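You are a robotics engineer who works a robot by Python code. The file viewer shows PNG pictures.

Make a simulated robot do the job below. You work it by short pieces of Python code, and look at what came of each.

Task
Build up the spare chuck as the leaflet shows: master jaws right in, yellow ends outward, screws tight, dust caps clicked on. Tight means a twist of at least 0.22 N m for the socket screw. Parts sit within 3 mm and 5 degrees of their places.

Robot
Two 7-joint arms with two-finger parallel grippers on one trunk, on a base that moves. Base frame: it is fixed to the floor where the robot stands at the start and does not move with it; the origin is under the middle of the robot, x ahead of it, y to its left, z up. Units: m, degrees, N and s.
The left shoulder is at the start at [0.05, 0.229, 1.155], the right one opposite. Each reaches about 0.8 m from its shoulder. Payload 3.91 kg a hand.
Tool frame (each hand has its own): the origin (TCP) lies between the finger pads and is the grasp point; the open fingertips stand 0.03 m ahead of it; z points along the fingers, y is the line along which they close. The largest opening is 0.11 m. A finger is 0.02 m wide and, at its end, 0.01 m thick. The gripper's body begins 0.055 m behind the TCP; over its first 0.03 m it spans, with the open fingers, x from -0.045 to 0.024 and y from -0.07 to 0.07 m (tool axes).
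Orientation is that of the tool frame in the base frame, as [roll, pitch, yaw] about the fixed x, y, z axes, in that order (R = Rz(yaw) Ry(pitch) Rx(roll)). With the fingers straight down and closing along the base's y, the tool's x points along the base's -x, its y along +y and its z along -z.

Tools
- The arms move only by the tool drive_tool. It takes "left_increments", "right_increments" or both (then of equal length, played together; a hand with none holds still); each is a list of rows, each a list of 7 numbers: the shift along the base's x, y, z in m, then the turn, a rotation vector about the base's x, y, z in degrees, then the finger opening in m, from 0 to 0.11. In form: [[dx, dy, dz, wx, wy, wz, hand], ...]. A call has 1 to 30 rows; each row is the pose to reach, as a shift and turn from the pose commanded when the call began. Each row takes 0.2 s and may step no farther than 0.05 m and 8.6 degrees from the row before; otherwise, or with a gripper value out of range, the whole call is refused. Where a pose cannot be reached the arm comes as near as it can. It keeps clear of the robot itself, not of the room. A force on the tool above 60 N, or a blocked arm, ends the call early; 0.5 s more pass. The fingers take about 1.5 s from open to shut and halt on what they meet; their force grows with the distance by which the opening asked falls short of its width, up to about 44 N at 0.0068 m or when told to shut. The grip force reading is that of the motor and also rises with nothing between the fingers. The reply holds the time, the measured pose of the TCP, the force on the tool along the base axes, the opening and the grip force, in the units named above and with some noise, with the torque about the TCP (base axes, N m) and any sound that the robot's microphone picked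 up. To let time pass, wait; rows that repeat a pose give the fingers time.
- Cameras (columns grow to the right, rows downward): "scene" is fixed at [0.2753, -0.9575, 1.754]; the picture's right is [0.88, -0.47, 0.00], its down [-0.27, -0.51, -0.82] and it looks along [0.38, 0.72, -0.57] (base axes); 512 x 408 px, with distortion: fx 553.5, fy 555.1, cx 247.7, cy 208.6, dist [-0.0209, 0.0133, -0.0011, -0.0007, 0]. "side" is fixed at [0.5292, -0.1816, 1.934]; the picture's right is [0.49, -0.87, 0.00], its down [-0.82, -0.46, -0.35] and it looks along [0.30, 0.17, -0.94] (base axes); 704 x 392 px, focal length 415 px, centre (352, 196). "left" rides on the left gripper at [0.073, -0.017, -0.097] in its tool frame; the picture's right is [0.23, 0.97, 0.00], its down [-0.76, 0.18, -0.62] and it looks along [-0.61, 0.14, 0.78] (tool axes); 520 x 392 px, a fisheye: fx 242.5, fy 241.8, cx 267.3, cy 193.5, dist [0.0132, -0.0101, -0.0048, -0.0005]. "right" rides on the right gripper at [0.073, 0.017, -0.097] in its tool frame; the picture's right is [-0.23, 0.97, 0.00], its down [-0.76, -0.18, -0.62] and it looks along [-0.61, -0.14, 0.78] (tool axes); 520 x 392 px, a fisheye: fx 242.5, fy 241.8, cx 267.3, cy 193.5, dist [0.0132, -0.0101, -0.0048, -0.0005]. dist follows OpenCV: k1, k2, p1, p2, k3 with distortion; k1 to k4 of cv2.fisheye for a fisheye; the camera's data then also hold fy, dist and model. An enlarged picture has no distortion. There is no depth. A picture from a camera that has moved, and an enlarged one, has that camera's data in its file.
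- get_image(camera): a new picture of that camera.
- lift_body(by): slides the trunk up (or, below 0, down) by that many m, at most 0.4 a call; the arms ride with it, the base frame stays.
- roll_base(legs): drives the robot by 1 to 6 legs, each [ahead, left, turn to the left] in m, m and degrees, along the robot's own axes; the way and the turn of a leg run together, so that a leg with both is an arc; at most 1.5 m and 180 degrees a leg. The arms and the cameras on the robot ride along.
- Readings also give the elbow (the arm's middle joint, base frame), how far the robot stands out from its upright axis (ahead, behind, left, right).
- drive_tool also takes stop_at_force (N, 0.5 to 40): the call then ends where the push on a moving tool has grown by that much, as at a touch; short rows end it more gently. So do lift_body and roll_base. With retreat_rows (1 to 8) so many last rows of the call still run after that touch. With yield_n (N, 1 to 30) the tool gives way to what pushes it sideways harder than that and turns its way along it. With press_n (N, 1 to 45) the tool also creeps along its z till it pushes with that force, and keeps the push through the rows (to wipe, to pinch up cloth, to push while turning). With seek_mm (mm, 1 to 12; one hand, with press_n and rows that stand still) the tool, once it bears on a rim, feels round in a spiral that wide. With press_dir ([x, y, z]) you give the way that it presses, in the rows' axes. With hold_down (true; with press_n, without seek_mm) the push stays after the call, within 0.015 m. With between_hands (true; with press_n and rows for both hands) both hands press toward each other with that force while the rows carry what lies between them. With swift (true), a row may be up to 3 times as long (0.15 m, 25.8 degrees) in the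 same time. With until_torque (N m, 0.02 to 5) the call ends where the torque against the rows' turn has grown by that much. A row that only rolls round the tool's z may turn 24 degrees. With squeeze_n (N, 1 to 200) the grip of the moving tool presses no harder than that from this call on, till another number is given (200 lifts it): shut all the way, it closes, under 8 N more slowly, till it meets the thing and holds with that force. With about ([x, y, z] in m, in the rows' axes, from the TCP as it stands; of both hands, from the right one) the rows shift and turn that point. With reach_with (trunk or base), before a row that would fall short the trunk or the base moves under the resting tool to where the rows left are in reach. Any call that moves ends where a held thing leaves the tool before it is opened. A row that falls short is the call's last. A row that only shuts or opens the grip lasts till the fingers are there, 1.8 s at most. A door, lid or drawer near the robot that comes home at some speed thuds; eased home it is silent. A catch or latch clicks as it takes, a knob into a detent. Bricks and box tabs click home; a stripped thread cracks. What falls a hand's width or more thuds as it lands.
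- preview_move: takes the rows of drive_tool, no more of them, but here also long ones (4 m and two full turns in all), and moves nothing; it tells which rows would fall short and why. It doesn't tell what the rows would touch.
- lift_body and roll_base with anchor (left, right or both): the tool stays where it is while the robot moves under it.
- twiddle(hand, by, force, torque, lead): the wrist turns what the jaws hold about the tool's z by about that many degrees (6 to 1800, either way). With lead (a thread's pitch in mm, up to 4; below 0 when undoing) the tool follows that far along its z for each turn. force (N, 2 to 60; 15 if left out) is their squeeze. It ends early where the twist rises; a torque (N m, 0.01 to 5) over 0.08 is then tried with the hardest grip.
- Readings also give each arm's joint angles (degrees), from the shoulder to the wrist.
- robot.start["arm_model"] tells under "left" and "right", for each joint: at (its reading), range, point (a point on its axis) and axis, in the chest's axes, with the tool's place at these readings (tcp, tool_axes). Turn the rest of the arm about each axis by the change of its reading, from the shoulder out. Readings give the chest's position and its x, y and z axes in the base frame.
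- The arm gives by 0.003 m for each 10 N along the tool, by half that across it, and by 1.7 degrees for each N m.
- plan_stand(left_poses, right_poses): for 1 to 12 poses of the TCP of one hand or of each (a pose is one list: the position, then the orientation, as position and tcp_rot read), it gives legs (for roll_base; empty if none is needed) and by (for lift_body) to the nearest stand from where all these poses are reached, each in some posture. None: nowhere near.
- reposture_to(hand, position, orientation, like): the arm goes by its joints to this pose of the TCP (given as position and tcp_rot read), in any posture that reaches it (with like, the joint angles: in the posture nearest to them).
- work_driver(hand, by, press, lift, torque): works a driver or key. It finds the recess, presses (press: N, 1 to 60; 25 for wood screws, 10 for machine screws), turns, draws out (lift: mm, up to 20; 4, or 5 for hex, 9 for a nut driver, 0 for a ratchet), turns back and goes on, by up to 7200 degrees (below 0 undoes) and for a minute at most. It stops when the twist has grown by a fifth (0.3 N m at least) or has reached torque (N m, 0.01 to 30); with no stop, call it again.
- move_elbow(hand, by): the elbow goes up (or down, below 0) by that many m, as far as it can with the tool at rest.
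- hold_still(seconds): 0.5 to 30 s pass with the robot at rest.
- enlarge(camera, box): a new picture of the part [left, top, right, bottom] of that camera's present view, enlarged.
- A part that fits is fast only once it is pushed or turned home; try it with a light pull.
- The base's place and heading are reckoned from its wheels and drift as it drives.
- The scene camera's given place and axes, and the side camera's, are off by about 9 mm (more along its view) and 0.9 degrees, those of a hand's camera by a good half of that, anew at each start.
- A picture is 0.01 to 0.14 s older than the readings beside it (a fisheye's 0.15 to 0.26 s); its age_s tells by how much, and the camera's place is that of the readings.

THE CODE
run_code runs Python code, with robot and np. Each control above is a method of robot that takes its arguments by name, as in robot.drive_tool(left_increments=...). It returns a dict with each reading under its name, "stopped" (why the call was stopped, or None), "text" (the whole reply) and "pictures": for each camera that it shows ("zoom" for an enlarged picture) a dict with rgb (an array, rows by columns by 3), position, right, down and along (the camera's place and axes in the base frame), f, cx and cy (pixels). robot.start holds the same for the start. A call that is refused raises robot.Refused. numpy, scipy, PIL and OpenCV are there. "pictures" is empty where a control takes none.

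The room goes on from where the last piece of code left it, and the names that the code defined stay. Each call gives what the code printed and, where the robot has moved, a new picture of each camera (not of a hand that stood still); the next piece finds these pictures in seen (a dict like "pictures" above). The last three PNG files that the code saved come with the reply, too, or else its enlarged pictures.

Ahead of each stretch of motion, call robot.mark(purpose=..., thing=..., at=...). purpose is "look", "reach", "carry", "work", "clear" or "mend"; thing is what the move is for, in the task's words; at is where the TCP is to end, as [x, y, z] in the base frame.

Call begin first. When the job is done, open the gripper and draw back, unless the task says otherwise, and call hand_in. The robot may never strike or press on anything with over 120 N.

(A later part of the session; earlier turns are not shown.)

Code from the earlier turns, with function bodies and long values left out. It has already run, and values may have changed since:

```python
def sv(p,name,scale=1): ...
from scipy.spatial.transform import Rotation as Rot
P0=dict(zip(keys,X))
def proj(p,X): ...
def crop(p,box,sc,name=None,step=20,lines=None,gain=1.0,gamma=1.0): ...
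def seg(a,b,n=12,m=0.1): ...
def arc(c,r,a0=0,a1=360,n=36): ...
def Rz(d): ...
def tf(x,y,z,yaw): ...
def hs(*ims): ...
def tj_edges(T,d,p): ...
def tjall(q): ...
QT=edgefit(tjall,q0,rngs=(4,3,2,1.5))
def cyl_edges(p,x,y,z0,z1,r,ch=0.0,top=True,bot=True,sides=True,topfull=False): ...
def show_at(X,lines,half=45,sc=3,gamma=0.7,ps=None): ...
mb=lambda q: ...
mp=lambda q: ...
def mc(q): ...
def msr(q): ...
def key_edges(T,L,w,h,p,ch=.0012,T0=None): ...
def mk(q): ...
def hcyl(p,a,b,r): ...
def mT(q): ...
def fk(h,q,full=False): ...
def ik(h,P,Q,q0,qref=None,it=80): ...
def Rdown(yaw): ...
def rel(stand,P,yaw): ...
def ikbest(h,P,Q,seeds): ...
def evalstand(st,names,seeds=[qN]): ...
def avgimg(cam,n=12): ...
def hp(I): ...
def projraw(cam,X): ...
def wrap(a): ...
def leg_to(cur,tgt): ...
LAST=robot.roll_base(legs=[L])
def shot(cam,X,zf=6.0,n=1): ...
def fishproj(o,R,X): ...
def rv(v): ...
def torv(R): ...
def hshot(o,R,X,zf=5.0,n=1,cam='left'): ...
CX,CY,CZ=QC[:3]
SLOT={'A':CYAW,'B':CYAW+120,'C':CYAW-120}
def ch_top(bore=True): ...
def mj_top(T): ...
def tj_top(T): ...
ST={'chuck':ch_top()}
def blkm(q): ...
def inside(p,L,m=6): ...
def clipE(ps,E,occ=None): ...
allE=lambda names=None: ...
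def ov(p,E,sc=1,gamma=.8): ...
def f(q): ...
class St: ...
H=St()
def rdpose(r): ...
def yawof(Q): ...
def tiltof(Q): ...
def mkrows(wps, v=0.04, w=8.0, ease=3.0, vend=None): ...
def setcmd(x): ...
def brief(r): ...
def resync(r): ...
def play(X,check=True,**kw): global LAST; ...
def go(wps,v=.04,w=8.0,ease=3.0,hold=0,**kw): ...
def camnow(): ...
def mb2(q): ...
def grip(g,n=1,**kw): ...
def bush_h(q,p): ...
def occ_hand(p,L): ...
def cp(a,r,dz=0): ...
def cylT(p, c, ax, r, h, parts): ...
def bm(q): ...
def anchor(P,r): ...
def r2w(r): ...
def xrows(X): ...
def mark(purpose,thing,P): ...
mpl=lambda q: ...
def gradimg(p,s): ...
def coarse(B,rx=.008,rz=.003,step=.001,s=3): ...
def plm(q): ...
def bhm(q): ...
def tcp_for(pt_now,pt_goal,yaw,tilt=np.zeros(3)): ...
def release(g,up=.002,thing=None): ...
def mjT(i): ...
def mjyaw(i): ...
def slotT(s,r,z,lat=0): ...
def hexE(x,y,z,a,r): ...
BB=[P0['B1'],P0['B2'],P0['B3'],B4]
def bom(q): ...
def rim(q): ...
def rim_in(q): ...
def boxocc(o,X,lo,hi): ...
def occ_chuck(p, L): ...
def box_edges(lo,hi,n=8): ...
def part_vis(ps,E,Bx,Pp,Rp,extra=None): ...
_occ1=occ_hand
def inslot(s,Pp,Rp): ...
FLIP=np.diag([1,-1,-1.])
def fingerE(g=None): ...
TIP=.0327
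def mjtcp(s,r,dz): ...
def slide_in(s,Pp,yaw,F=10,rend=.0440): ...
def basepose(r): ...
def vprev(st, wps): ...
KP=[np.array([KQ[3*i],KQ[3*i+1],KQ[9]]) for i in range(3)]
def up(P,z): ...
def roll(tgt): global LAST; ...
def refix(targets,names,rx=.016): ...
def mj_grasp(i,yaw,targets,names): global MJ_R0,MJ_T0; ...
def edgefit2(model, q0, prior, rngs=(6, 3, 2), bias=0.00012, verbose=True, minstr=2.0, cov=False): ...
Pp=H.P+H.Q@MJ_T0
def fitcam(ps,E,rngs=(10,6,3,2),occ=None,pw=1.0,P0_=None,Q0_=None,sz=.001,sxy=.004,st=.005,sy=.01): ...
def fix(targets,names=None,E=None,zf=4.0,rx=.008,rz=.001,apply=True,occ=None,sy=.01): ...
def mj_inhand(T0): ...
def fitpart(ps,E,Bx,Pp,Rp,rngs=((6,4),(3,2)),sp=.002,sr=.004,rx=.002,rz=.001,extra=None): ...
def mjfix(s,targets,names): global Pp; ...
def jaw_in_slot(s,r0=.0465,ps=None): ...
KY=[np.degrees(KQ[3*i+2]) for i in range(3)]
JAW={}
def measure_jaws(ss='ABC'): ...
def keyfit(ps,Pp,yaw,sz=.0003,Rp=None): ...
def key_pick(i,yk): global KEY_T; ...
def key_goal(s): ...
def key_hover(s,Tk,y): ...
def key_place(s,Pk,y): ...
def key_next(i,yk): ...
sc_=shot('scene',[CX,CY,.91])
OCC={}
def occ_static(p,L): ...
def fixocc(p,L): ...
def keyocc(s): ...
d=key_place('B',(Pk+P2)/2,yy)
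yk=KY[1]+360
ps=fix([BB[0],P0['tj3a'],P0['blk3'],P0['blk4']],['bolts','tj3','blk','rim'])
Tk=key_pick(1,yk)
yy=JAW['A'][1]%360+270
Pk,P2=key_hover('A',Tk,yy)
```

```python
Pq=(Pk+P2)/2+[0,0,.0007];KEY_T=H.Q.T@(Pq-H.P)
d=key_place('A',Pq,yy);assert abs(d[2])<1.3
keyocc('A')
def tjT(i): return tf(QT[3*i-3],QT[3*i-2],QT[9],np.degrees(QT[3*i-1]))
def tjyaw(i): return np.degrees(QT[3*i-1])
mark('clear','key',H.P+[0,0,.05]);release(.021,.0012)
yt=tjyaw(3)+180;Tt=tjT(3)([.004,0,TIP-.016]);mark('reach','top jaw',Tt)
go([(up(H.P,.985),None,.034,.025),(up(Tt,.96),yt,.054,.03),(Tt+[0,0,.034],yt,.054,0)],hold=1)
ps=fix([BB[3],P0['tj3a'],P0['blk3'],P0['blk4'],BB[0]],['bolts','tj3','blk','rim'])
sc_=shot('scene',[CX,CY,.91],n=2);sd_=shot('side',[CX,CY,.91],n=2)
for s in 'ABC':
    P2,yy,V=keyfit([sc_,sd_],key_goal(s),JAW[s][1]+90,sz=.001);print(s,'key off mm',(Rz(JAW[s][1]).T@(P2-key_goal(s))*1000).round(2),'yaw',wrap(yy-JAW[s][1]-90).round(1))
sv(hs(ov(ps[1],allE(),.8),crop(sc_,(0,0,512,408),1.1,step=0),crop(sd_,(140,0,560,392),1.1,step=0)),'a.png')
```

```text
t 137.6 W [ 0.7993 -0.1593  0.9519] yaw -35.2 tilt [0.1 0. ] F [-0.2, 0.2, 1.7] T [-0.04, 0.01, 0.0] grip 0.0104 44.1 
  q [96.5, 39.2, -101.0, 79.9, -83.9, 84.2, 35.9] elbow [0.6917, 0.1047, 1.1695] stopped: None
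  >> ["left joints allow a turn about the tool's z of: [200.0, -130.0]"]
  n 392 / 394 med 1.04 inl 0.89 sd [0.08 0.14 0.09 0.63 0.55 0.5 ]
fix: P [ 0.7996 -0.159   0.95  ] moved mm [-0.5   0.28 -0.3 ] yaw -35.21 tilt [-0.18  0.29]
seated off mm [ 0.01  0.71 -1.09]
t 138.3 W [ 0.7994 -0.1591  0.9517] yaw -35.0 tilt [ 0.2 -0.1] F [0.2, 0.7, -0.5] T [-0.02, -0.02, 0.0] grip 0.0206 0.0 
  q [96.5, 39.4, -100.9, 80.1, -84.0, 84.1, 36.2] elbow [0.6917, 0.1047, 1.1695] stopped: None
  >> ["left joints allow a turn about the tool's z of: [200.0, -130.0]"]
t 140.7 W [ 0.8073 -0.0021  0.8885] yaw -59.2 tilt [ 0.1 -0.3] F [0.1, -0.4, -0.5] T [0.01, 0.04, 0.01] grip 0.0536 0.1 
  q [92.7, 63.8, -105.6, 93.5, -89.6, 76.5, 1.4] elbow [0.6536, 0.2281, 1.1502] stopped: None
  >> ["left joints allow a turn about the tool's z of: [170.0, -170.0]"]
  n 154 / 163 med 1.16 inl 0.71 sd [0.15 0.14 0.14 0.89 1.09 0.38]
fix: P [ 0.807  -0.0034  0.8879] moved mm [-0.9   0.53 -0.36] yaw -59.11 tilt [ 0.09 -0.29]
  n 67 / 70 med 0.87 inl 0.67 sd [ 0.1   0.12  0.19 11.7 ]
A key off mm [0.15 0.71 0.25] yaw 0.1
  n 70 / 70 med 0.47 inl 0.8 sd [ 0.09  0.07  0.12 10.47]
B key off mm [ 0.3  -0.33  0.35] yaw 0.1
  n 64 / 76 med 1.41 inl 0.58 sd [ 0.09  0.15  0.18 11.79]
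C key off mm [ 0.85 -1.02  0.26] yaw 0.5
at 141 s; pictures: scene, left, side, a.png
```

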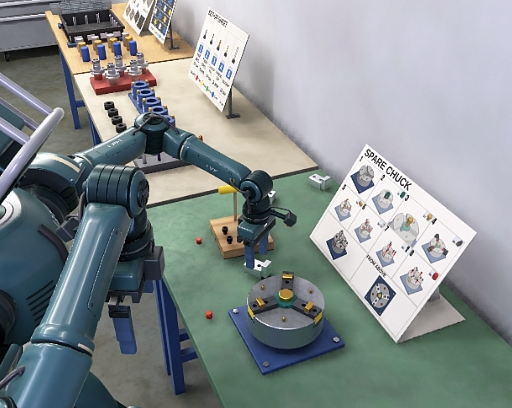

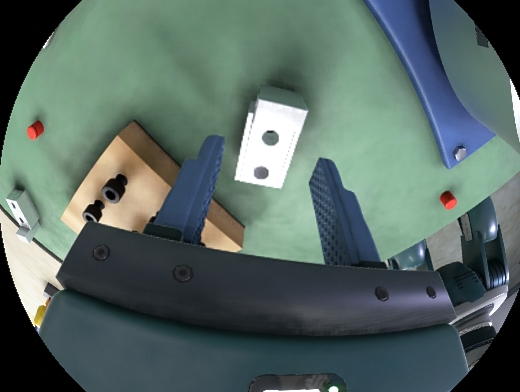

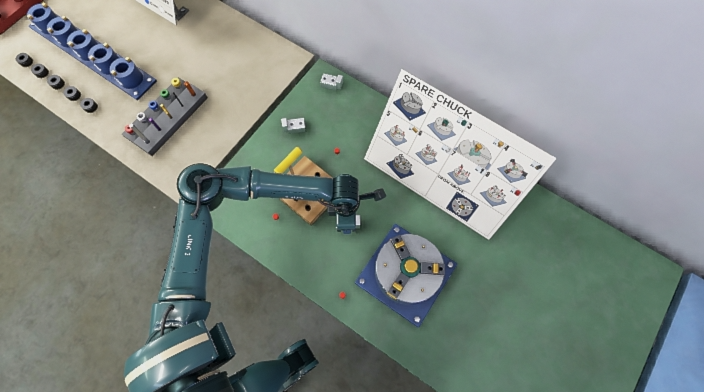

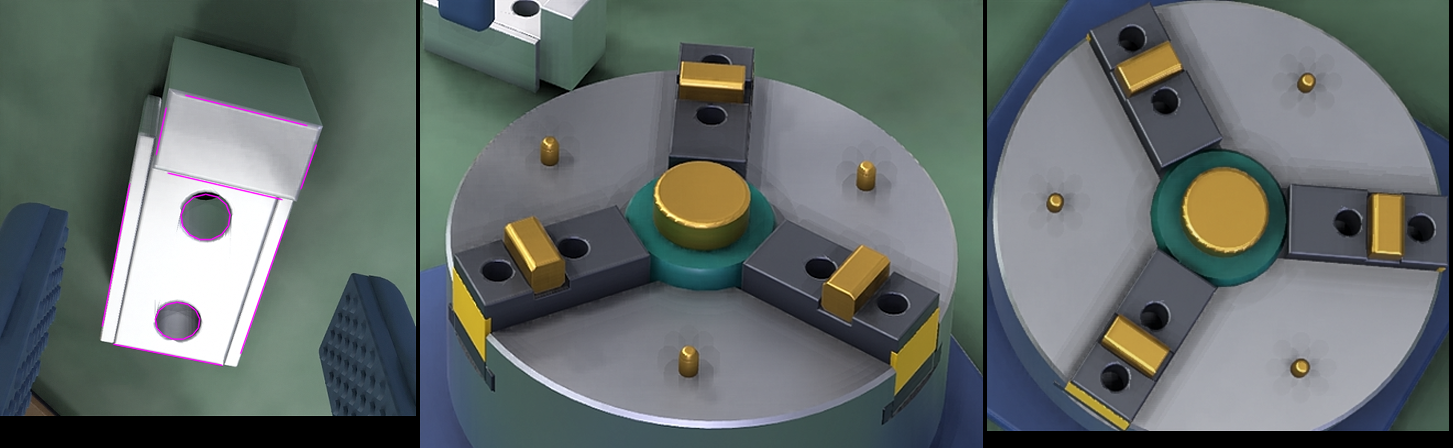

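```python
xs_,xt_,wT,HT,xnT,wsT,hsT,hbT,rhT,phT=-.0141,.0370,.0340,.0241,-.0281,.0270,.0161,.0192,.00524,.0270
TJE=[]
for sg in (1,-1):
    y=sg*wT/2;y2=sg*wsT/2
    TJE+=[seg([xs_,y,0],[xt_,y,0],16),seg([xs_,y,-HT],[xt_,y,-HT],16),seg([xs_,y,0],[xs_,y,-HT],8),seg([xt_,y,0],[xt_,y,-HT],8),seg([xnT,y2,hsT],[xs_,y2,hsT],6),seg([xnT,y2,hsT],[xnT,y2,-hbT],12),seg([xs_,y2,hsT],[xs_,y2,0],6),seg([xnT,y2,-hbT],[xs_,y2,-hbT],6)]
TJE+=[seg([xt_,-wT/2,0],[xt_,wT/2,0],10),seg([xt_,-wsT/2,-hbT],[xt_,wsT/2,-hbT],8),seg([xnT,-wsT/2,hsT],[xnT,wsT/2,hsT],10),seg([xs_,-wsT/2,hsT],[xs_,wsT/2,hsT],10),seg([xnT,-wsT/2,-hbT],[xnT,wsT/2,-hbT],10),arc([0,0,0],rhT,n=18),arc([phT,0,0],rhT,n=18)]
TJB=[([xnT,-wsT/2,-hbT],[xs_,wsT/2,hsT]),([xs_-.001,-wsT/2,-hbT],[xt_,wsT/2,0]),([xs_,wsT/2-.001,-HT],[xt_,wT/2,0]),([xs_,-wT/2,-HT],[xt_,-wsT/2+.001,0]),([xs_,-wT/2,-hbT],[xt_,wT/2,0])]
def tj_pick(i,yt):
    global TJ_T,TJ_R
    Tt=tjT(i)([.002,0,TIP-.016])
    go([(Tt+[0,0,.022],yt,.052,.005),(Tt,yt,.046,0)],v=.018);grip(0.0);H.gm=LAST['left_grip_width']
    TJ_R=FLIP@Rz(180*round(wrap(tjyaw(i)-yt)/180));Pp=tjT(i)([0,0,0]);Rp=H.Q@TJ_R
    pj=hshot(*camnow(),Pp+Rp@[0,0,0],3.5,n=2);P2,R2,V=fitpart([pj],TJE,TJB,Pp,Rp,sp=.001,sr=.002)
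    TJ_T=H.Q.T@(P2-H.P);print('in hand: planned',H.Q.T@(Pp-H.P),'seen',TJ_T);del ST['tj%d'%i];return Tt
def tj_goal(s): return JAW[s][0]+[0,0,.0190]
def tj_fix(s):
    global Pp
    H.held=[(np.minimum(TJ_T+TJ_R@lo,TJ_T+TJ_R@hi)-.001,np.maximum(TJ_T+TJ_R@lo,TJ_T+TJ_R@hi)+.001) for lo,hi in TJB]
    ps=fix([JAW[k][0]+Rz(SLOT[k])@[.012,0,0] for k in 'ABC' if k!=s]+[cp(SLOT[s]+60,.07),cp(SLOT[s]-60,.07),cp(SLOT[s]+180,.08)]+[b for b in BB if np.linalg.norm(b[:2]-JAW[s][0][:2])<.12],['mjA','mjB','mjC','tA','tB','tC','rim','bolts'],rx=.005,zf=3.5)
    Pp=H.P+H.Q@TJ_T;Rp=H.Q@TJ_R
    pj=hshot(*camnow(),Pp,3.5);sc_=shot('scene',Pp,n=2)
    P2,R2,V=fitpart([pj,sc_],TJE,TJB,Pp,Rp,extra=occ_static)
    Rs=Rz(JAW[s][1])
    for a,b in ((Pp,Rp),(P2,R2)): print('vs goal mm',(Rs.T@(a-tj_goal(s))*1000).round(2),'rpy',Rot.from_matrix(Rs.T@b).as_euler('xyz',degrees=True).round(2))
    sv(hs(ov(ps[0],allE(),.6),ov(pj,[L for p,L in V if p is pj],.8),ov(sc_,[L for p,L in V if p is sc_],1.1)),'a.png');return P2,R2
Tt=tj_pick(3,yt);yy=JAW['B'][1]%360+180
Th=tj_goal('B')-Rdown(yy)@TJ_T+[0,0,.017];mark('carry','top jaw',Th-[0,0,.017])
go([(up(Tt,.985),None,None,.05),(up(Th,1.0),yy,None,.02),(Th,yy,None,0)],v=.035,hold=1)
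P2,R2=tj_fix('B')
```

```text
t 142.4 W [ 0.8098 -0.0067  0.8527] yaw -59.2 tilt [ 0.3 -0.1] F [-0.6, -0.2, -0.9] T [0.04, -0.02, 0.03] grip 0.0459 0.1 
  q [88.7, 61.9, -106.4, 91.2, -91.3, 72.3, 1.6] elbow [0.6585, 0.2257, 1.1365] stopped: None
  >> ["left joints allow a turn about the tool's z of: [170.0, -170.0]"]
t 142.9 W [ 0.8097 -0.0066  0.8528] yaw -59.2 tilt [ 0.3 -0.1] F [0.1, -0.8, 0.6] T [0.02, 0.0, 0.02] grip 0.0328 43.9 
  q [88.7, 61.9, -106.4, 91.2, -91.3, 72.3, 1.6] elbow [0.6585, 0.2257, 1.1365] stopped: None
  >> ["left joints allow a turn about the tool's z of: [170.0, -170.0]"]
  n 130 / 134 med 0.62 inl 0.81 sd [0.08 0.08 0.16 1.54 1.57 1.33]
in hand: planned [0.002  0.     0.0167] seen [ 0.0022 -0.      0.0149]
t 146.2 W [ 0.7155 -0.203   0.9672] yaw -5.4 tilt [-0.1  0.3] F [-0.2, -0.2, -0.9] T [0.02, -0.01, 0.0] grip 0.0331 44.1 
  q [98.7, 34.9, -100.1, 92.2, -82.9, 84.9, 82.1] elbow [0.6893, 0.0835, 1.184] stopped: None
  >> ["left joints allow a turn about the tool's z of: [250.0, -90.0]"]
  n 391 / 394 med 0.87 inl 0.84 sd [0.11 0.13 0.06 0.81 0.75 0.45]
fix: P [ 0.7164 -0.2028  0.9661] moved mm [ 0.53  0.32 -1.75] yaw -5.52 tilt [-0.65  0.55]
  n 213 / 228 med 0.67 inl 0.88 sd [0.04 0.03 0.05 1.98 1.65 1.24]
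vs goal mm [-0.32 -0.48 15.22] rpy [-0.48 -0.7  -0.27]
vs goal mm [-0.1  -0.46 15.24] rpy [-0.03 -0.56 -0.24]
at 146 s; pictures: scene, left, side, a.png
```

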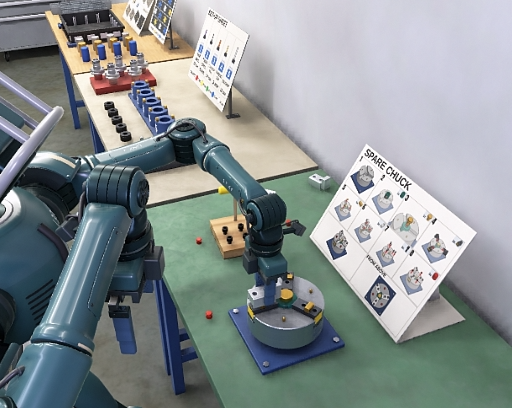

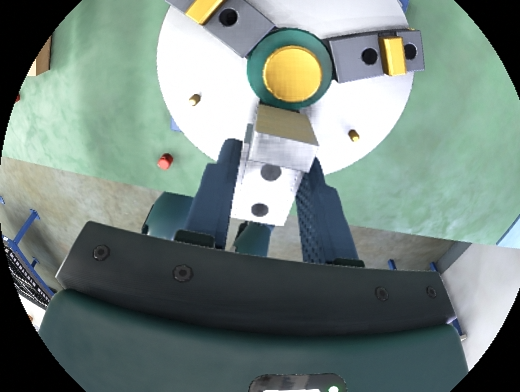

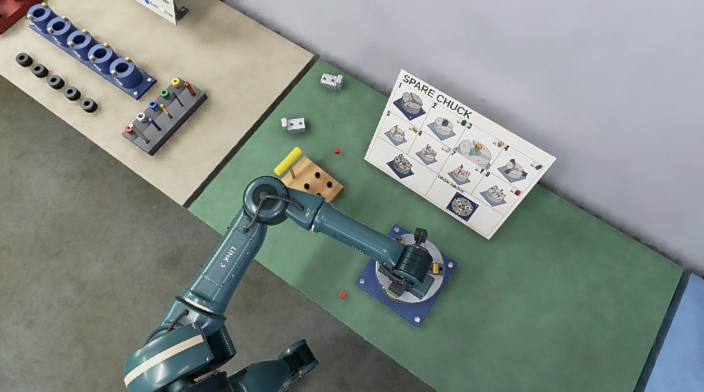

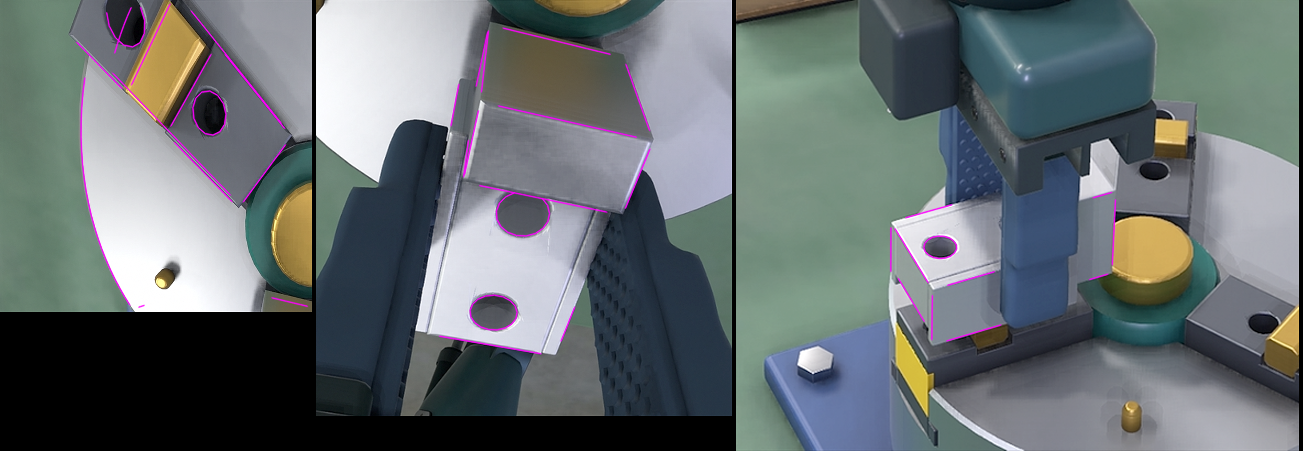

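```python
def tj_place(s,Pq,y):
    T=tcp_for(Pq,tj_goal(s),y);mark('carry','top jaw',T)
    go([(T+[0,0,.0115],y,None,.001),(T+[0,0,-.0015],y,None,0)],v=.004,ease=1.5,stop_at_force=7)
    Pk,Qk,yk_,off=H.P.copy(),H.Q.copy(),H.yaw,H.off.copy();H.P=r2w(LAST)[0] if LAST['stopped'] else H.P+[0,0,.001]
    r=tj_fix(s);H.Pm=H.P.copy();H.P,H.Q,H.yaw=Pk,Qk,yk_;return r
P2,R2=tj_place('B',(P2+Pp)/2,yy)
```

```text
t 147.6 W [ 0.7158 -0.2036  0.9522] yaw -5.2 tilt [ 0.5 -0.1] F [-0.9, 0.4, 4.5] T [0.14, 0.16, -0.01] grip 0.0331 44.2 
  q [97.3, 35.0, -100.8, 92.7, -84.7, 83.1, 82.8] elbow [0.6914, 0.0839, 1.1795] stopped: None
  >> ["left joints allow a turn about the tool's z of: [250.0, -90.0]"]
  n 349 / 350 med 1.14 inl 0.72 sd [0.13 0.14 0.06 0.98 1.02 0.47]
fix: P [ 0.7167 -0.2029  0.9522] moved mm [0.7  0.17 1.79] yaw -5.28 tilt [-0.54  0.13]
  n 218 / 228 med 0.81 inl 0.8 sd [0.04 0.03 0.06 2.02 1.64 1.29]
vs goal mm [-0.64 -0.27  1.26] rpy [-0.08 -0.55 -0.03]
vs goal mm [-0.29 -0.22  1.12] rpy [ 0.3  -0.32  0.08]
at 148 s; pictures: scene, left, side, a.png
```

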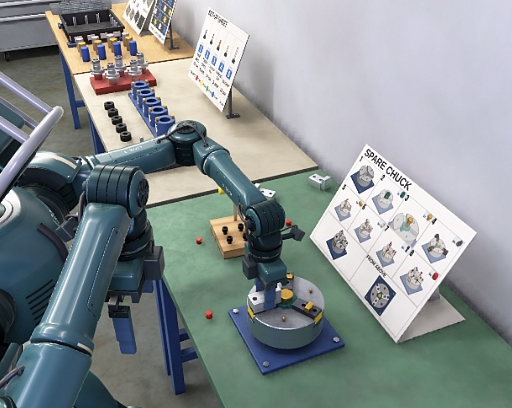

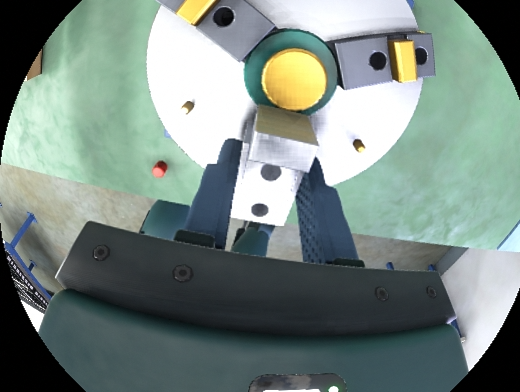

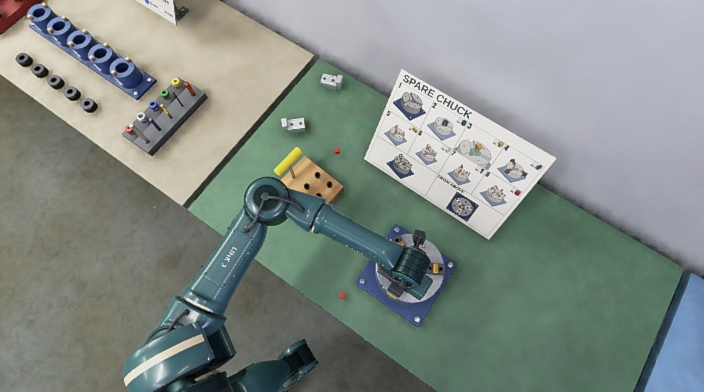

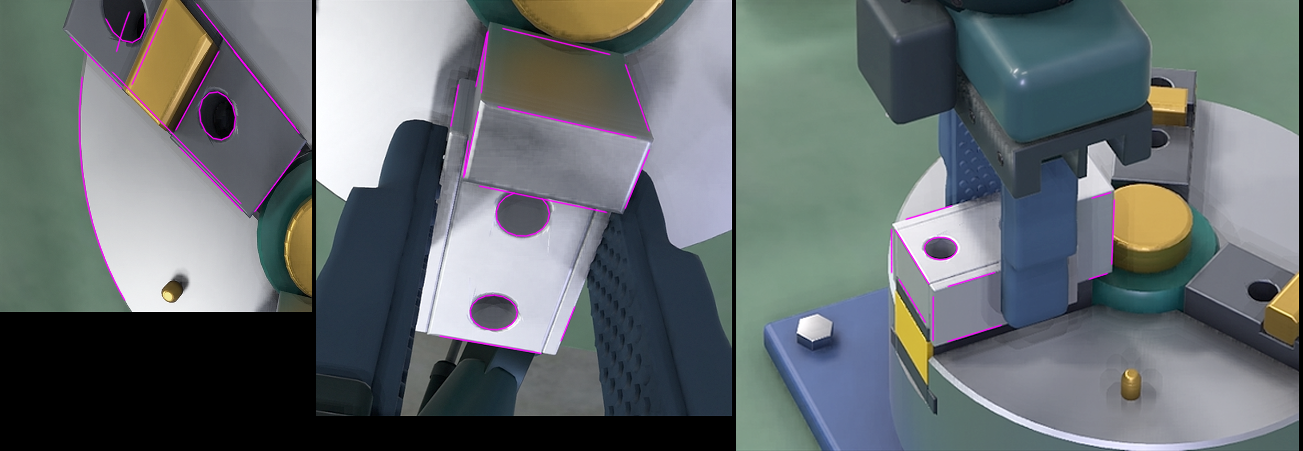

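```python
def tj_release():
    mark('clear','top jaw',up(H.P,1.03));release(.046,.0018)
def tj_check(s,show=True):
    Pp=tj_goal(s);Rp=Rz(JAW[s][1]);ps=[shot('scene',Pp,n=2),shot('side',Pp,n=2)]
    P2,R2,V=fitpart(ps,TJE,TJB,Pp,Rp,sr=.01,extra=lambda p,L:occ_other(p,L,s))
    print(s,'top jaw vs goal mm',(Rp.T@(P2-Pp)*1000).round(2),'rpy',Rot.from_matrix(Rp.T@R2).as_euler('xyz',degrees=True).round(2))
    TOP[s]=(P2,yawof(R2));ST['t'+s]=tj_top(tf(*P2,yawof(R2)));OCC['t'+s]=(P2,R2,[(np.array(a)+.0004,np.array(b)-.0004) for a,b in TJB]);ST.pop('mj'+s,None);OCC.pop('key'+s,None)
    return ps,V
def occ_other(p,L,s):
    m=np.zeros(len(L),bool)
    for k,(P,R,bx_) in OCC.items():
        if k[-1]!=s:
            for lo,hi in bx_: m|=boxocc((p['o']-P)@R,(L-P)@R,lo,hi)
    return m
TOP={}
tj_release();go([(up(H.P,1.03),yy-30,.05,0)])
ps,V=tj_check('B');u,v=proj(ps[0],tj_goal('B'))[0]
sv(crop(ps[0],(u-130,v-90,u+110,v+110),3,step=0,gamma=.7),'a.png')
def w2r_stand(x,y,h): p=Rz(-H.dpos)@(np.array([x,y,0])-H.off);return (float(p[0]),float(p[1]),h-H.dyaw)
b=basepose(LAST);print('base in W',Rz(H.dpos)@[b[0],b[1],0]+H.off,b[2]+H.dyaw)
t1=tjT(1)([.002,0,TIP-.016]);t2=tjT(2)([.002,0,TIP-.016])
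for st in [(.37,.15,-60),(.375,.14,-60),(.37,.125,-59.5),(.38,.15,-62)]:
    print(st,w2r_stand(*st),vprev((*w2r_stand(*st),0),[(up(t2,1.0),307),(t2,307),(up(t2,1.0),307),(slotT('C',.05,1.02),295),(slotT('C',.05,.95),295),(slotT('C',.05,1.02),295),([1.1,.25,1.0],284),(up(t1,.92),284),(t1,284),(up(t1,.92),284),([1.05,.2,1.02],284),(slotT('A',.05,1.02),235),(slotT('A',.05,.95),235)])[:200])
```

```text
t 148.3 W [ 0.7171 -0.2038  0.9512] yaw -5.2 tilt [ 0.8 -0.1] F [0.2, 0.0, 0.2] T [0.02, 0.01, -0.03] grip 0.046 0.0 
  q [97.3, 35.2, -100.9, 93.2, -85.2, 82.8, 83.2] elbow [0.6918, 0.0824, 1.1804] stopped: None
  >> ["left joints allow a turn about the tool's z of: [250.0, -90.0]"]
t 150.0 W [ 0.7173 -0.2026  1.0296] yaw -35.1 tilt [ 0.4 -0.5] F [-0.4, 0.0, -0.1] T [-0.03, 0.03, 0.01] grip 0.05 0.0 
  q [104.7, 34.8, -96.6, 91.1, -78.3, 91.1, 51.7] elbow [0.681, 0.086, 1.2124] stopped: None
  >> ["left joints allow a turn about the tool's z of: [220.0, -120.0]"]
  n 220 / 229 med 0.63 inl 0.89 sd [0.06 0.11 0.13 3.38 3.17 3.07]
B top jaw vs goal mm [-0.39 -0.14  1.05] rpy [ 0.51 -0.16  0.06]
base in W [ 0.2151 -0.0775 -0.0044] -31.149399728267365
(0.37, 0.15, -60) (0.3746968881390017, 0.13779077827227382, -59.89394650652926) every row is in reach
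(0.375, 0.14, -60) (0.37971538938953586, 0.12780005031088948, -59.89394650652926) every row is in reach
(0.37, 0.125, -59.5) (0.37474316267868557, 0.11279082109897098, -59.39394650652926) every row is in reach
(0.38, 0.15, -62) (0.3846968710083229, 0.13780928808814735, -61.89394650652926) every row is in reach
at 150 s; pictures: scene, left, side, a.png
```

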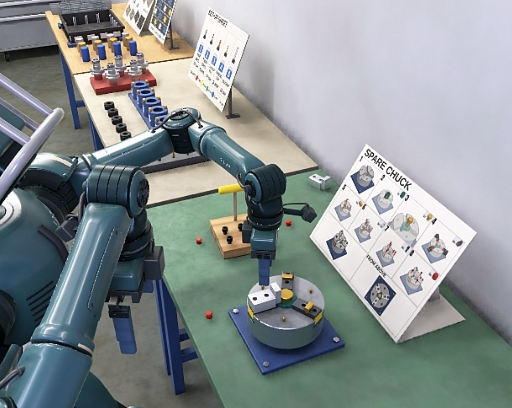

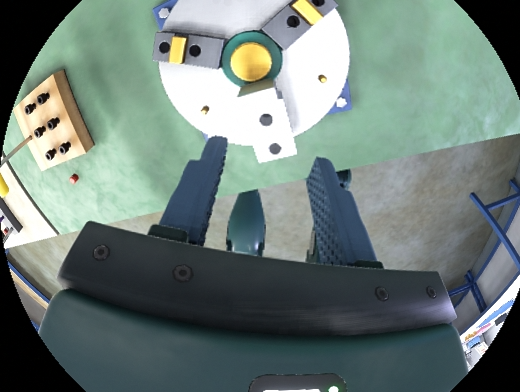

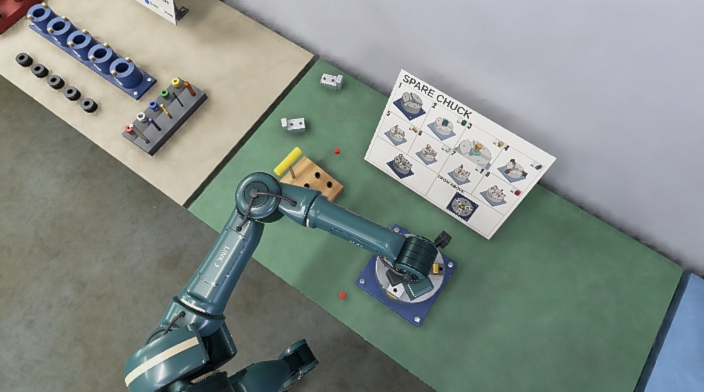

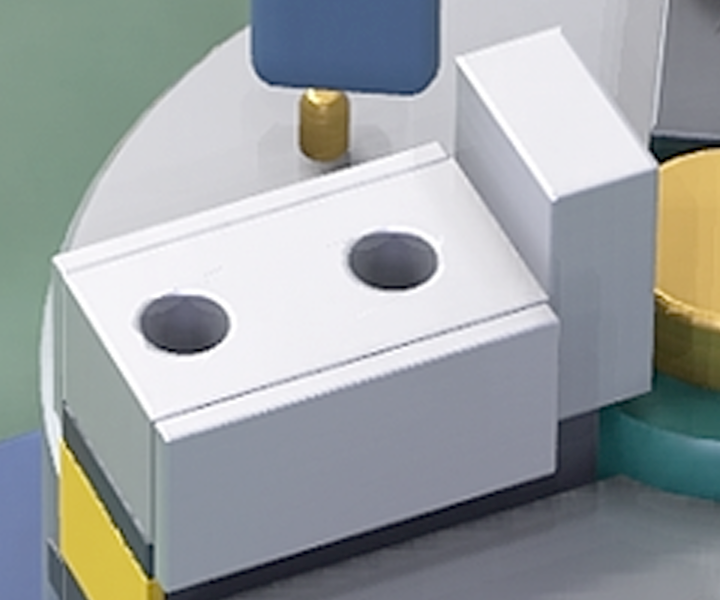

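```python
def tj_goal(s): return JAW[s][0]+[0,0,.0199]
mark('reach','top jaw',t2)
roll(w2r_stand(.368,.135,-60))
ps=refix([JAW['A'][0],JAW['C'][0],TOP['B'][0],cp(115,.07),cp(-5,.07),P0['blk4']],['mjA','mjC','tB','rim','bolts','blk'],rx=.02)
b=basepose(LAST);print('base in W',Rz(H.dpos)@[b[0],b[1],0]+H.off,b[2]+H.dyaw)
sv(hs(*[ov(z,allE(),.5) for z in ps[:5]]),'a.png')
```

```text
leg [-0.04519940034517891, 0.260702748208598, -28.85060027173265]
t 152.9 W [ 0.7486 -0.216   1.0303] yaw -63.5 tilt [ 0.1 -0.7] F [-0.4, -0.7, -0.3] T [-0.01, -0.01, -0.01] grip 0.05 0.1 
  q [104.6, 34.8, -96.6, 91.0, -78.3, 91.1, 51.8] elbow [0.8652, 0.0522, 1.2106] stopped: None
base [  0.372    0.1203 -59.4499   1.1451]
  n 1357 / 1378 med 0.76 inl 0.84 sd [0.07 0.06 0.04 0.24 0.27 0.18]
fix: P [ 0.7448 -0.2212  1.03  ] moved mm [-3.82 -5.23 -0.22] yaw -64.07 tilt [ 0.02 -0.22]
dyaw -0.6746115342988617
base in W [ 0.3669  0.1311 -0.0047] -60.12453220525325
at 153 s; pictures: scene, right, left, side, a.png
```

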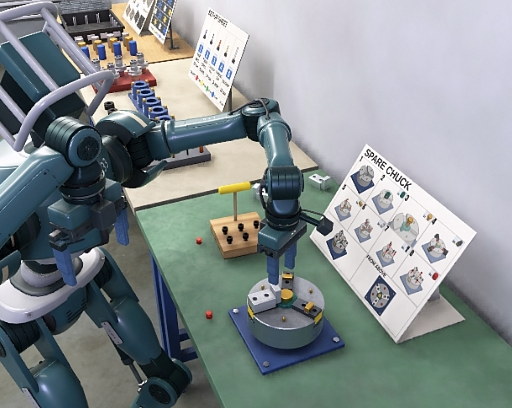

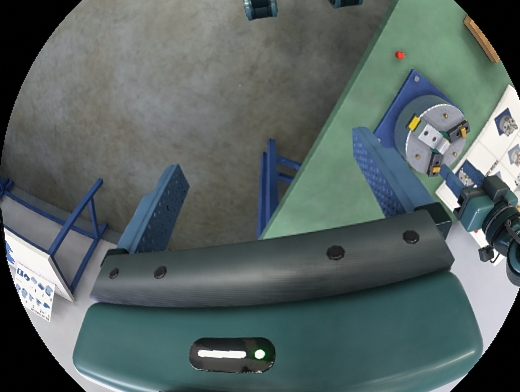

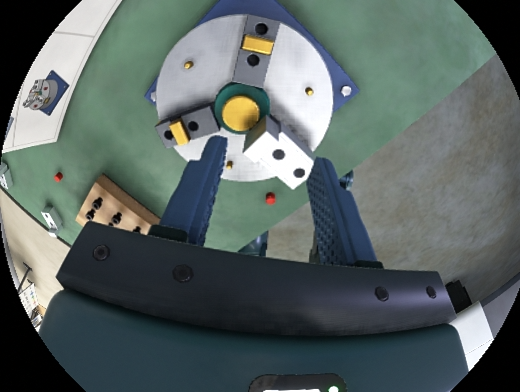

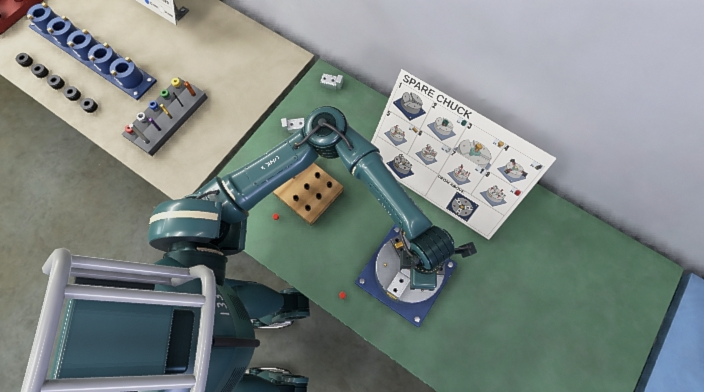

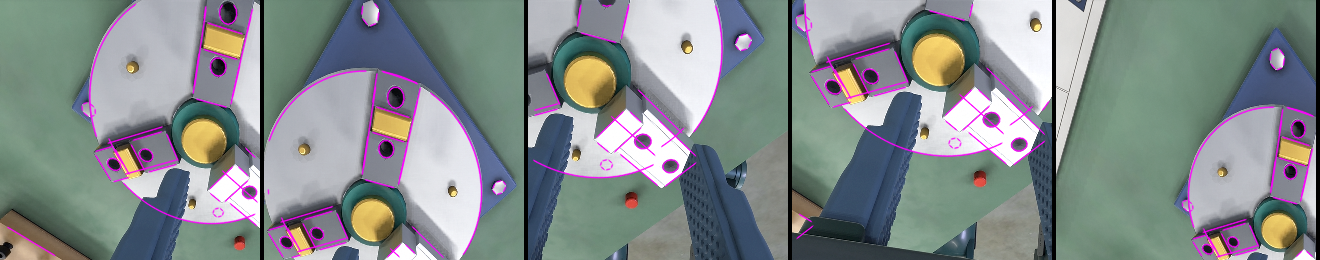

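```python
yt=tjyaw(2)+360
go([([.975,.24,1.02],yt,.054,.08),(t2+[0,0,.08],yt,.054,.02),(t2+[0,0,.034],yt,.054,0)],hold=1)
ps=fix([P0['tj2a'],P0['tj1a'],P0['blk1'],P0['blk4']],['tj2','tj1','blk'])
Tt=tj_pick(2,yt);yy=JAW['C'][1]+360
Th=tj_goal('C')-Rdown(yy)@TJ_T+[0,0,.017];mark('carry','top jaw',Th-[0,0,.017])
go([(up(Tt,.98),None,None,.04),([.965,.14,1.02],None,None,.08),(up(Th,1.02),yy,None,.03),(Th,yy,None,0)],v=.037,hold=1)
P2,R2=tj_fix('C')
```

```text
t 157.3 W [0.9937 0.2957 0.887 ] yaw -53.2 tilt [ 0.1 -0.6] F [-0.3, -0.1, -0.3] T [0.0, -0.03, 0.01] grip 0.0542 0.1 
  q [88.7, 122.2, -100.6, 101.4, -91.3, 77.9, -13.8] elbow [0.7542, 0.4623, 1.1423] stopped: None
  >> ["left joints allow a turn about the tool's z of: [150.0, -180.0]"]
  n 158 / 167 med 0.78 inl 0.84 sd [0.1  0.12 0.04 0.77 0.49 0.24]
fix: P [0.9897 0.2965 0.8887] moved mm [-2.67  2.13  0.46] yaw -53.08 tilt [ 0.12 -0.08]
t 159.0 W [0.9929 0.2937 0.8542] yaw -52.7 tilt [ 0.1 -0.6] F [-0.2, 0.0, -0.6] T [0.0, 0.0, -0.01] grip 0.0462 0.1 
  q [89.9, 119.8, -107.6, 99.0, -92.4, 72.1, -13.2] elbow [0.7654, 0.456, 1.1377] stopped: None
  >> ["left joints allow a turn about the tool's z of: [160.0, -180.0]"]
t 159.7 W [0.9929 0.2937 0.8542] yaw -52.7 tilt [ 0.1 -0.6] F [0.4, -0.5, -0.2] T [-0.03, 0.0, 0.01] grip 0.0331 43.8 
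  q [89.9, 119.8, -107.6, 99.0, -92.4, 72.1, -13.2] elbow [0.7654, 0.456, 1.1377] stopped: None
  >> ["left joints allow a turn about the tool's z of: [160.0, -180.0]"]
  n 107 / 111 med 1.21 inl 0.79 sd [0.08 0.05 0.14 1.75 1.83 1.46]
in hand: planned [-0.002  -0.      0.0167] seen [-0.0032 -0.0002  0.015 ]
t 164.8 W [ 0.7849 -0.2527  0.9692] yaw -64.6 tilt [-0.2 -0.4] F [-0.7, -0.9, -1.1] T [0.0, 0.02, 0.0] grip 0.0331 44.0 
  q [86.6, 31.9, -81.6, 78.7, -94.1, 95.3, 42.0] elbow [0.8607, 0.0317, 1.1347] stopped: None
  >> ["left joints allow a turn about the tool's z of: [210.0, -130.0]"]
  n 305 / 305 med 0.56 inl 0.91 sd [0.12 0.09 0.08 0.42 0.51 0.3 ]
fix: P [ 0.7863 -0.2554  0.9709] moved mm [ 0.99 -2.71  2.02] yaw -64.52 tilt [-0.05 -0.1 ]
  n 166 / 197 med 0.87 inl 0.82 sd [0.04 0.04 0.07 2.03 2.37 1.6 ]
vs goal mm [ 2.89 -0.29 19.02] rpy [-0.08 -0.07  0.45]
vs goal mm [ 2.29 -0.62 16.95] rpy [-0.14 -0.18  0.45]
at 165 s; pictures: scene, left, side, a.png
```

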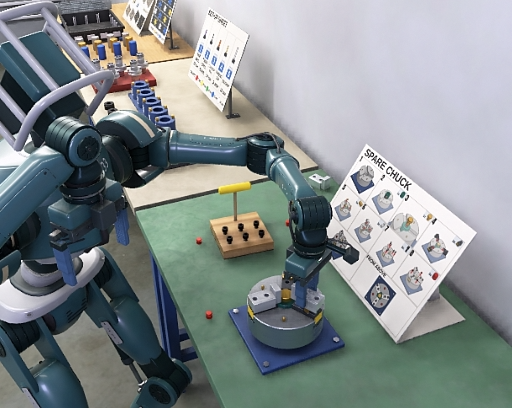

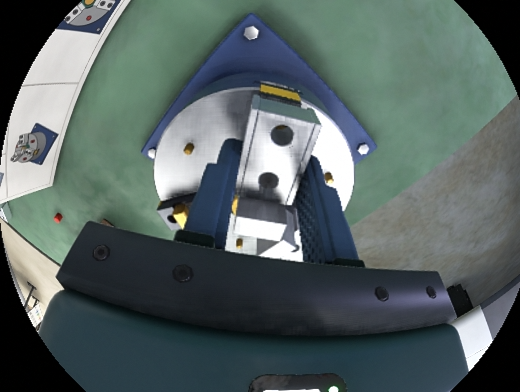

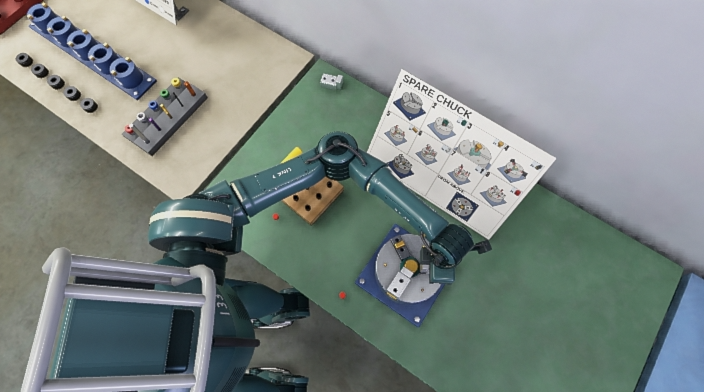

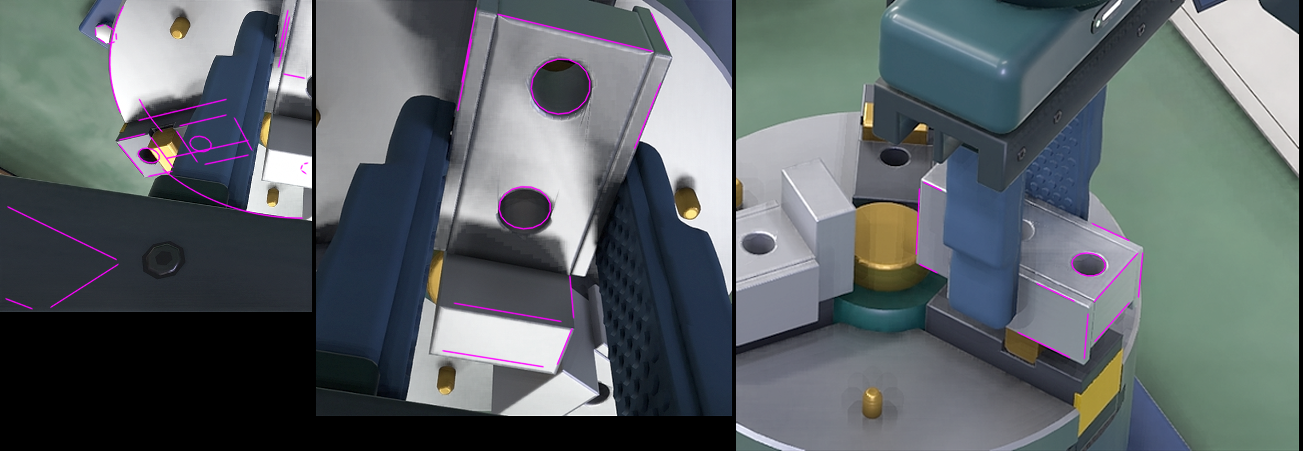

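```python
def joint(ps_static,Es,ps_part,E,Bx,T,Rt,sT=.001,sR=.003,extra=occ_static):
    # hand pose and the part's pose in the hand, from the hand camera and the fixed ones together
    P0_,Q0_=H.P.copy(),H.Q.copy();o0,R0=camnow()
    for p in ps_static+ps_part:
        if p['cam']=='left': p['o'],p['R']=o0,R0
    B=clipE(ps_static,Es,fixocc);V=part_vis(ps_part,E,Bx,P0_+Q0_@T,Q0_@Rt,extra)
    def pose(q): return P0_+q[:3],rv(q[3:6])@Q0_,T+q[6:9],rv(q[9:12])@Rt
    def m(q):
        P,Q,t,r=pose(q);out=[(p,((L-P)@Q)@Q0_.T+P0_) for p,L in B]
        for p,L in V:
            X=L@r.T+t;out.append((p,X@Q0_.T+P0_ if p['cam']=='left' else X@Q.T+P))
        return out
    q=edgefit2(m,np.zeros(12),lambda q:q/np.r_[[.003]*3,[.005]*3,[sT]*3,[sR]*3],rngs=(10,7,5,3,2))
    P,Q,t,r=pose(q);print('hand moved',(q[:3]*1000).round(2),np.degrees(q[3:6]).round(2),'in hand moved',(q[6:9]*1000).round(2),np.degrees(q[9:]).round(2))
    return P,Q,t,r,m(q)
def tj_joint(s):
    global TJ_T
    o,R=camnow();Pp=H.P+H.Q@TJ_T
    tg=[JAW[k][0]+Rz(SLOT[k])@[.012,0,0] for k in 'ABC']+[cp(SLOT[s]+60,.07),cp(SLOT[s]-60,.07)]+[b for b in BB if np.linalg.norm(b[:2]-JAW[s][0][:2])<.14]
    pst=[hshot(o,R,X,3.5) for X in tg];Rp=H.Q@TJ_R
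    pp=[hshot(o,R,Pp+Rp@[.015,0,0],3.5),hshot(o,R,Pp+Rp@[-.015,0,.005],3.5),shot('scene',Pp,n=2)]
    P,Q,t,r,M=joint(pst,allE(['mjA','mjB','mjC','tA','tB','tC','rim','bolts']),pp,TJE,TJB,TJ_T,TJ_R)
    H.P,H.Q=P,Q;H.yaw+=wrap(yawof(Q)-H.yaw);anchor(P,LAST);TJ_T=t;Pq=P+Q@t;Rs=Rz(JAW[s][1])
    print('vs goal mm',(Rs.T@(Pq-tj_goal(s))*1000).round(2),'rpy',Rot.from_matrix(Rs.T@Q@r).as_euler('xyz',degrees=True).round(2))
    sv(hs(*[ov(z,[L for p,L in M if p is z],sc) for z,sc in zip([pst[-1]]+pp,(.5,.7,.7,1.))]),'a.png');return Pq
Pq=tj_joint('C')
```

```text
n 532 / 580 med 0.66 inl 0.85 sd [0.06 0.05 0.05 0.37 0.44 0.29 0.05 0.03 0.09 2.02 1.82 1.31]
hand moved [-0.05 -0.21 -0.09] [ 0.1  -0.   -0.01] in hand moved [-0.58  0.29  1.84] [-0.07  0.11 -0.12]
vs goal mm [ 2.46 -0.72 17.09] rpy [-0.11 -0.09  0.56]
at 165 s; pictures: a.png
```

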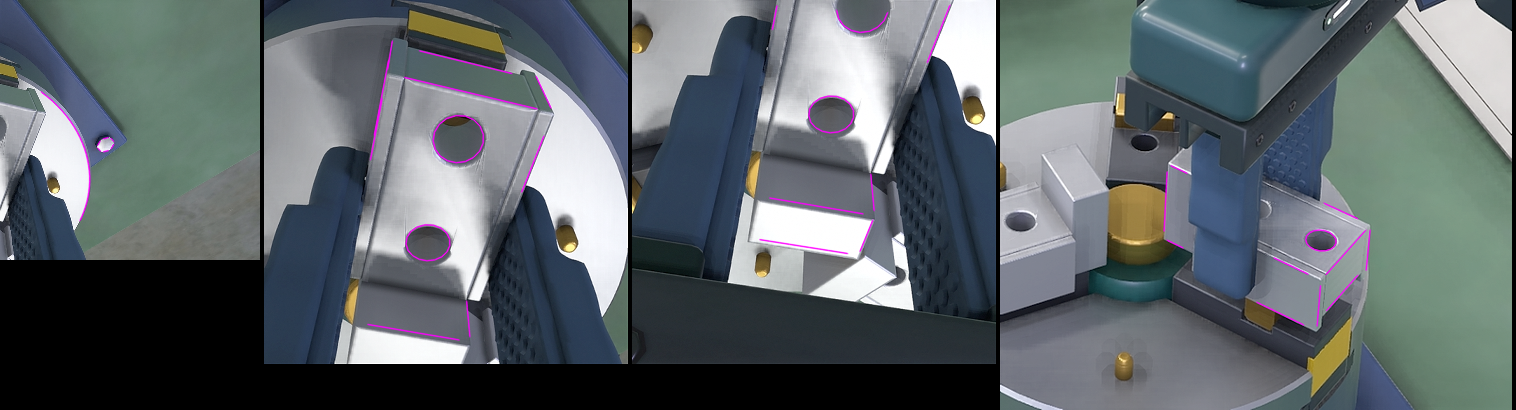

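```python
def tj_place(s,Pq,y):
    T=tcp_for(Pq,tj_goal(s),y);mark('carry','top jaw',T)
    go([(T+[0,0,.0115],y,None,.001),(T+[0,0,-.0017],y,None,0)],v=.004,ease=1.5,stop_at_force=7)
    Pk,Qk,yk_=H.P.copy(),H.Q.copy(),H.yaw;H.P=H.P+[0,0,0 if LAST['stopped'] else .0015]
    r=tj_joint(s);H.Pm=H.P.copy();H.P,H.Q,H.yaw=Pk,Qk,yk_;return r
Pq=tj_place('C',Pq,yy)
```

```text
t 166.4 W [ 0.7861 -0.2545  0.9544] yaw -65.0 tilt [-0.1 -0.5] F [-0.2, -0.7, 3.5] T [-0.02, -0.07, -0.01] grip 0.0331 44.4 
  q [85.0, 32.3, -82.2, 79.3, -95.1, 93.7, 41.6] elbow [0.8624, 0.0382, 1.1273] stopped: None
  >> ["left joints allow a turn about the tool's z of: [210.0, -130.0]"]
  n 509 / 519 med 0.54 inl 0.87 sd [0.06 0.05 0.06 0.44 0.45 0.28 0.05 0.03 0.08 2.   1.75 1.22]
hand moved [ 0.58  0.24 -1.29] [-0.07  0.17 -0.04] in hand moved [ 0.44 -0.18 -1.49] [-0.1   0.14 -0.08]
vs goal mm [ 0.46  0.76 -0.01] rpy [-0.29 -0.14  0.04]
at 166 s; pictures: scene, left, side, a.png
```

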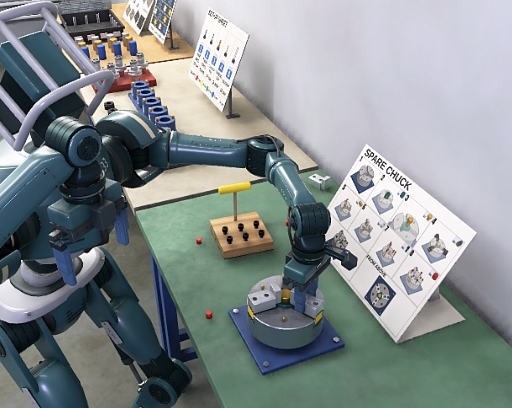

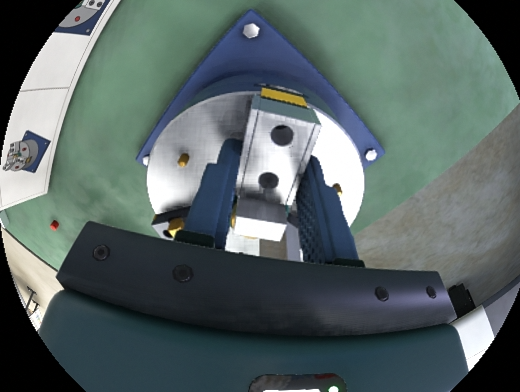

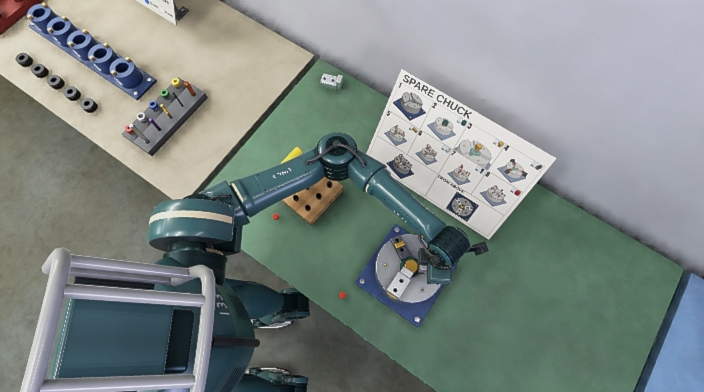

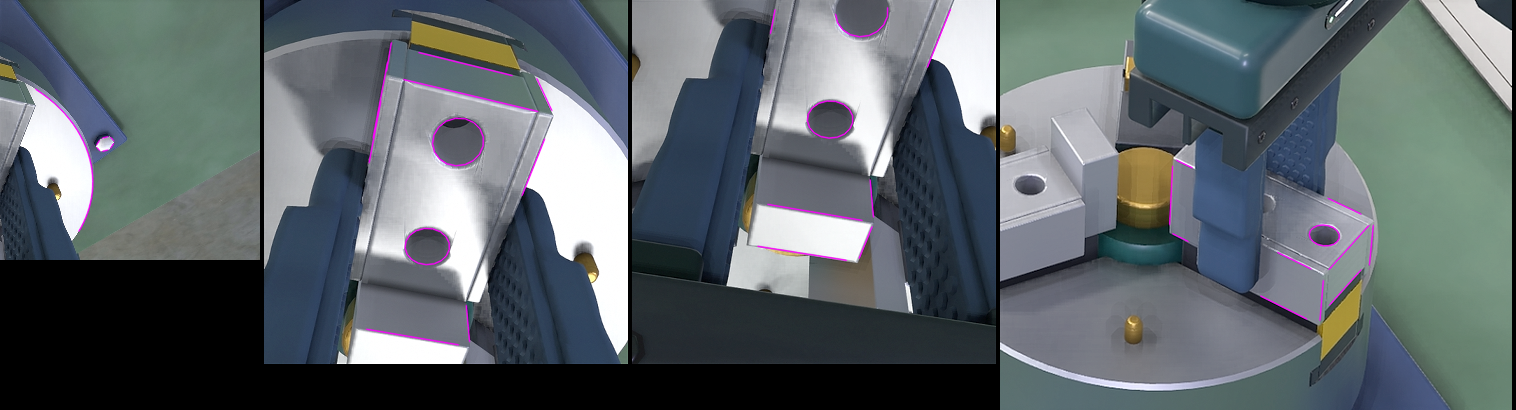

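```python
def go(wps,v=.04,w=8.0,ease=3.0,hold=0,**kw):
    X=mkrows(wps,v,w,ease)
    if hold and len(X)>1:   # a soft ending, so that the next pictures show the hand at rest
        d=X[-2]-X[-1];X=np.vstack([X[:-1]]+[X[-1]+d*k for k in (.3,.06,0.)])
    return play(X,**kw)
tj_release()
yt=tjyaw(1)+180;mark('reach','top jaw',t1)
go([(up(H.P,1.02),None,.05,.03),([1.03,.20,1.01],yt,.052,.08),(t1+[-.008,0,.07],yt,.052,.03),(t1+[-.002,0,.034],yt,.052,0)],hold=1)
ps=fix([P0['tj1a'],P0['blk1'],P0['blk4'],P0['tj1b']],['tj1','blk'])
p2,V=tj_check('C')
sd_=shot('side',H.P+[0,0,.05],4);sc_=shot('scene',H.P+[0,0,.06],4)
sv(hs(ov(ps[0],allE(),.6),crop(sd_,(100,0,600,392),1,step=0),crop(sc_,(0,0,512,408),1,step=0)),'a.png')
```

```text
t 167.4 W [ 0.7867 -0.2518  0.9511] yaw -64.9 tilt [ 0.2 -0.1] F [-0.1, -0.5, 0.3] T [0.02, 0.01, -0.01] grip 0.0461 0.0 
  q [85.8, 32.4, -83.8, 79.3, -94.4, 93.1, 41.8] elbow [0.8608, 0.0374, 1.1306] stopped: None
  >> ["left joints allow a turn about the tool's z of: [210.0, -130.0]"]
t 172.6 W [1.1848 0.2702 0.886 ] yaw -76.2 tilt [-0.  -0.4] F [-0.3, -0.6, 0.6] T [0.0, -0.01, 0.0] grip 0.052 0.0 
  q [71.3, 78.1, -84.4, 24.9, -79.7, 81.2, -70.3] elbow [0.8942, 0.2806, 1.1216] stopped: None
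  >> ["left joints allow a turn about the tool's z of: [100.0, -240.0]"]
  n 215 / 224 med 0.74 inl 0.86 sd [0.08 0.17 0.22 1.22 0.73 0.31]
fix: P [1.1835 0.2724 0.8864] moved mm [-1.43  2.79 -1.84] yaw -76.30 tilt [0.35 0.09]
  n 371 / 375 med 0.91 inl 0.94 sd [0.04 0.03 0.07 2.33 2.4  1.58]
C top jaw vs goal mm [0.49 0.67 0.06] rpy [-0.17 -0.28  0.07]
at 173 s; pictures: scene, left, side, a.png
```

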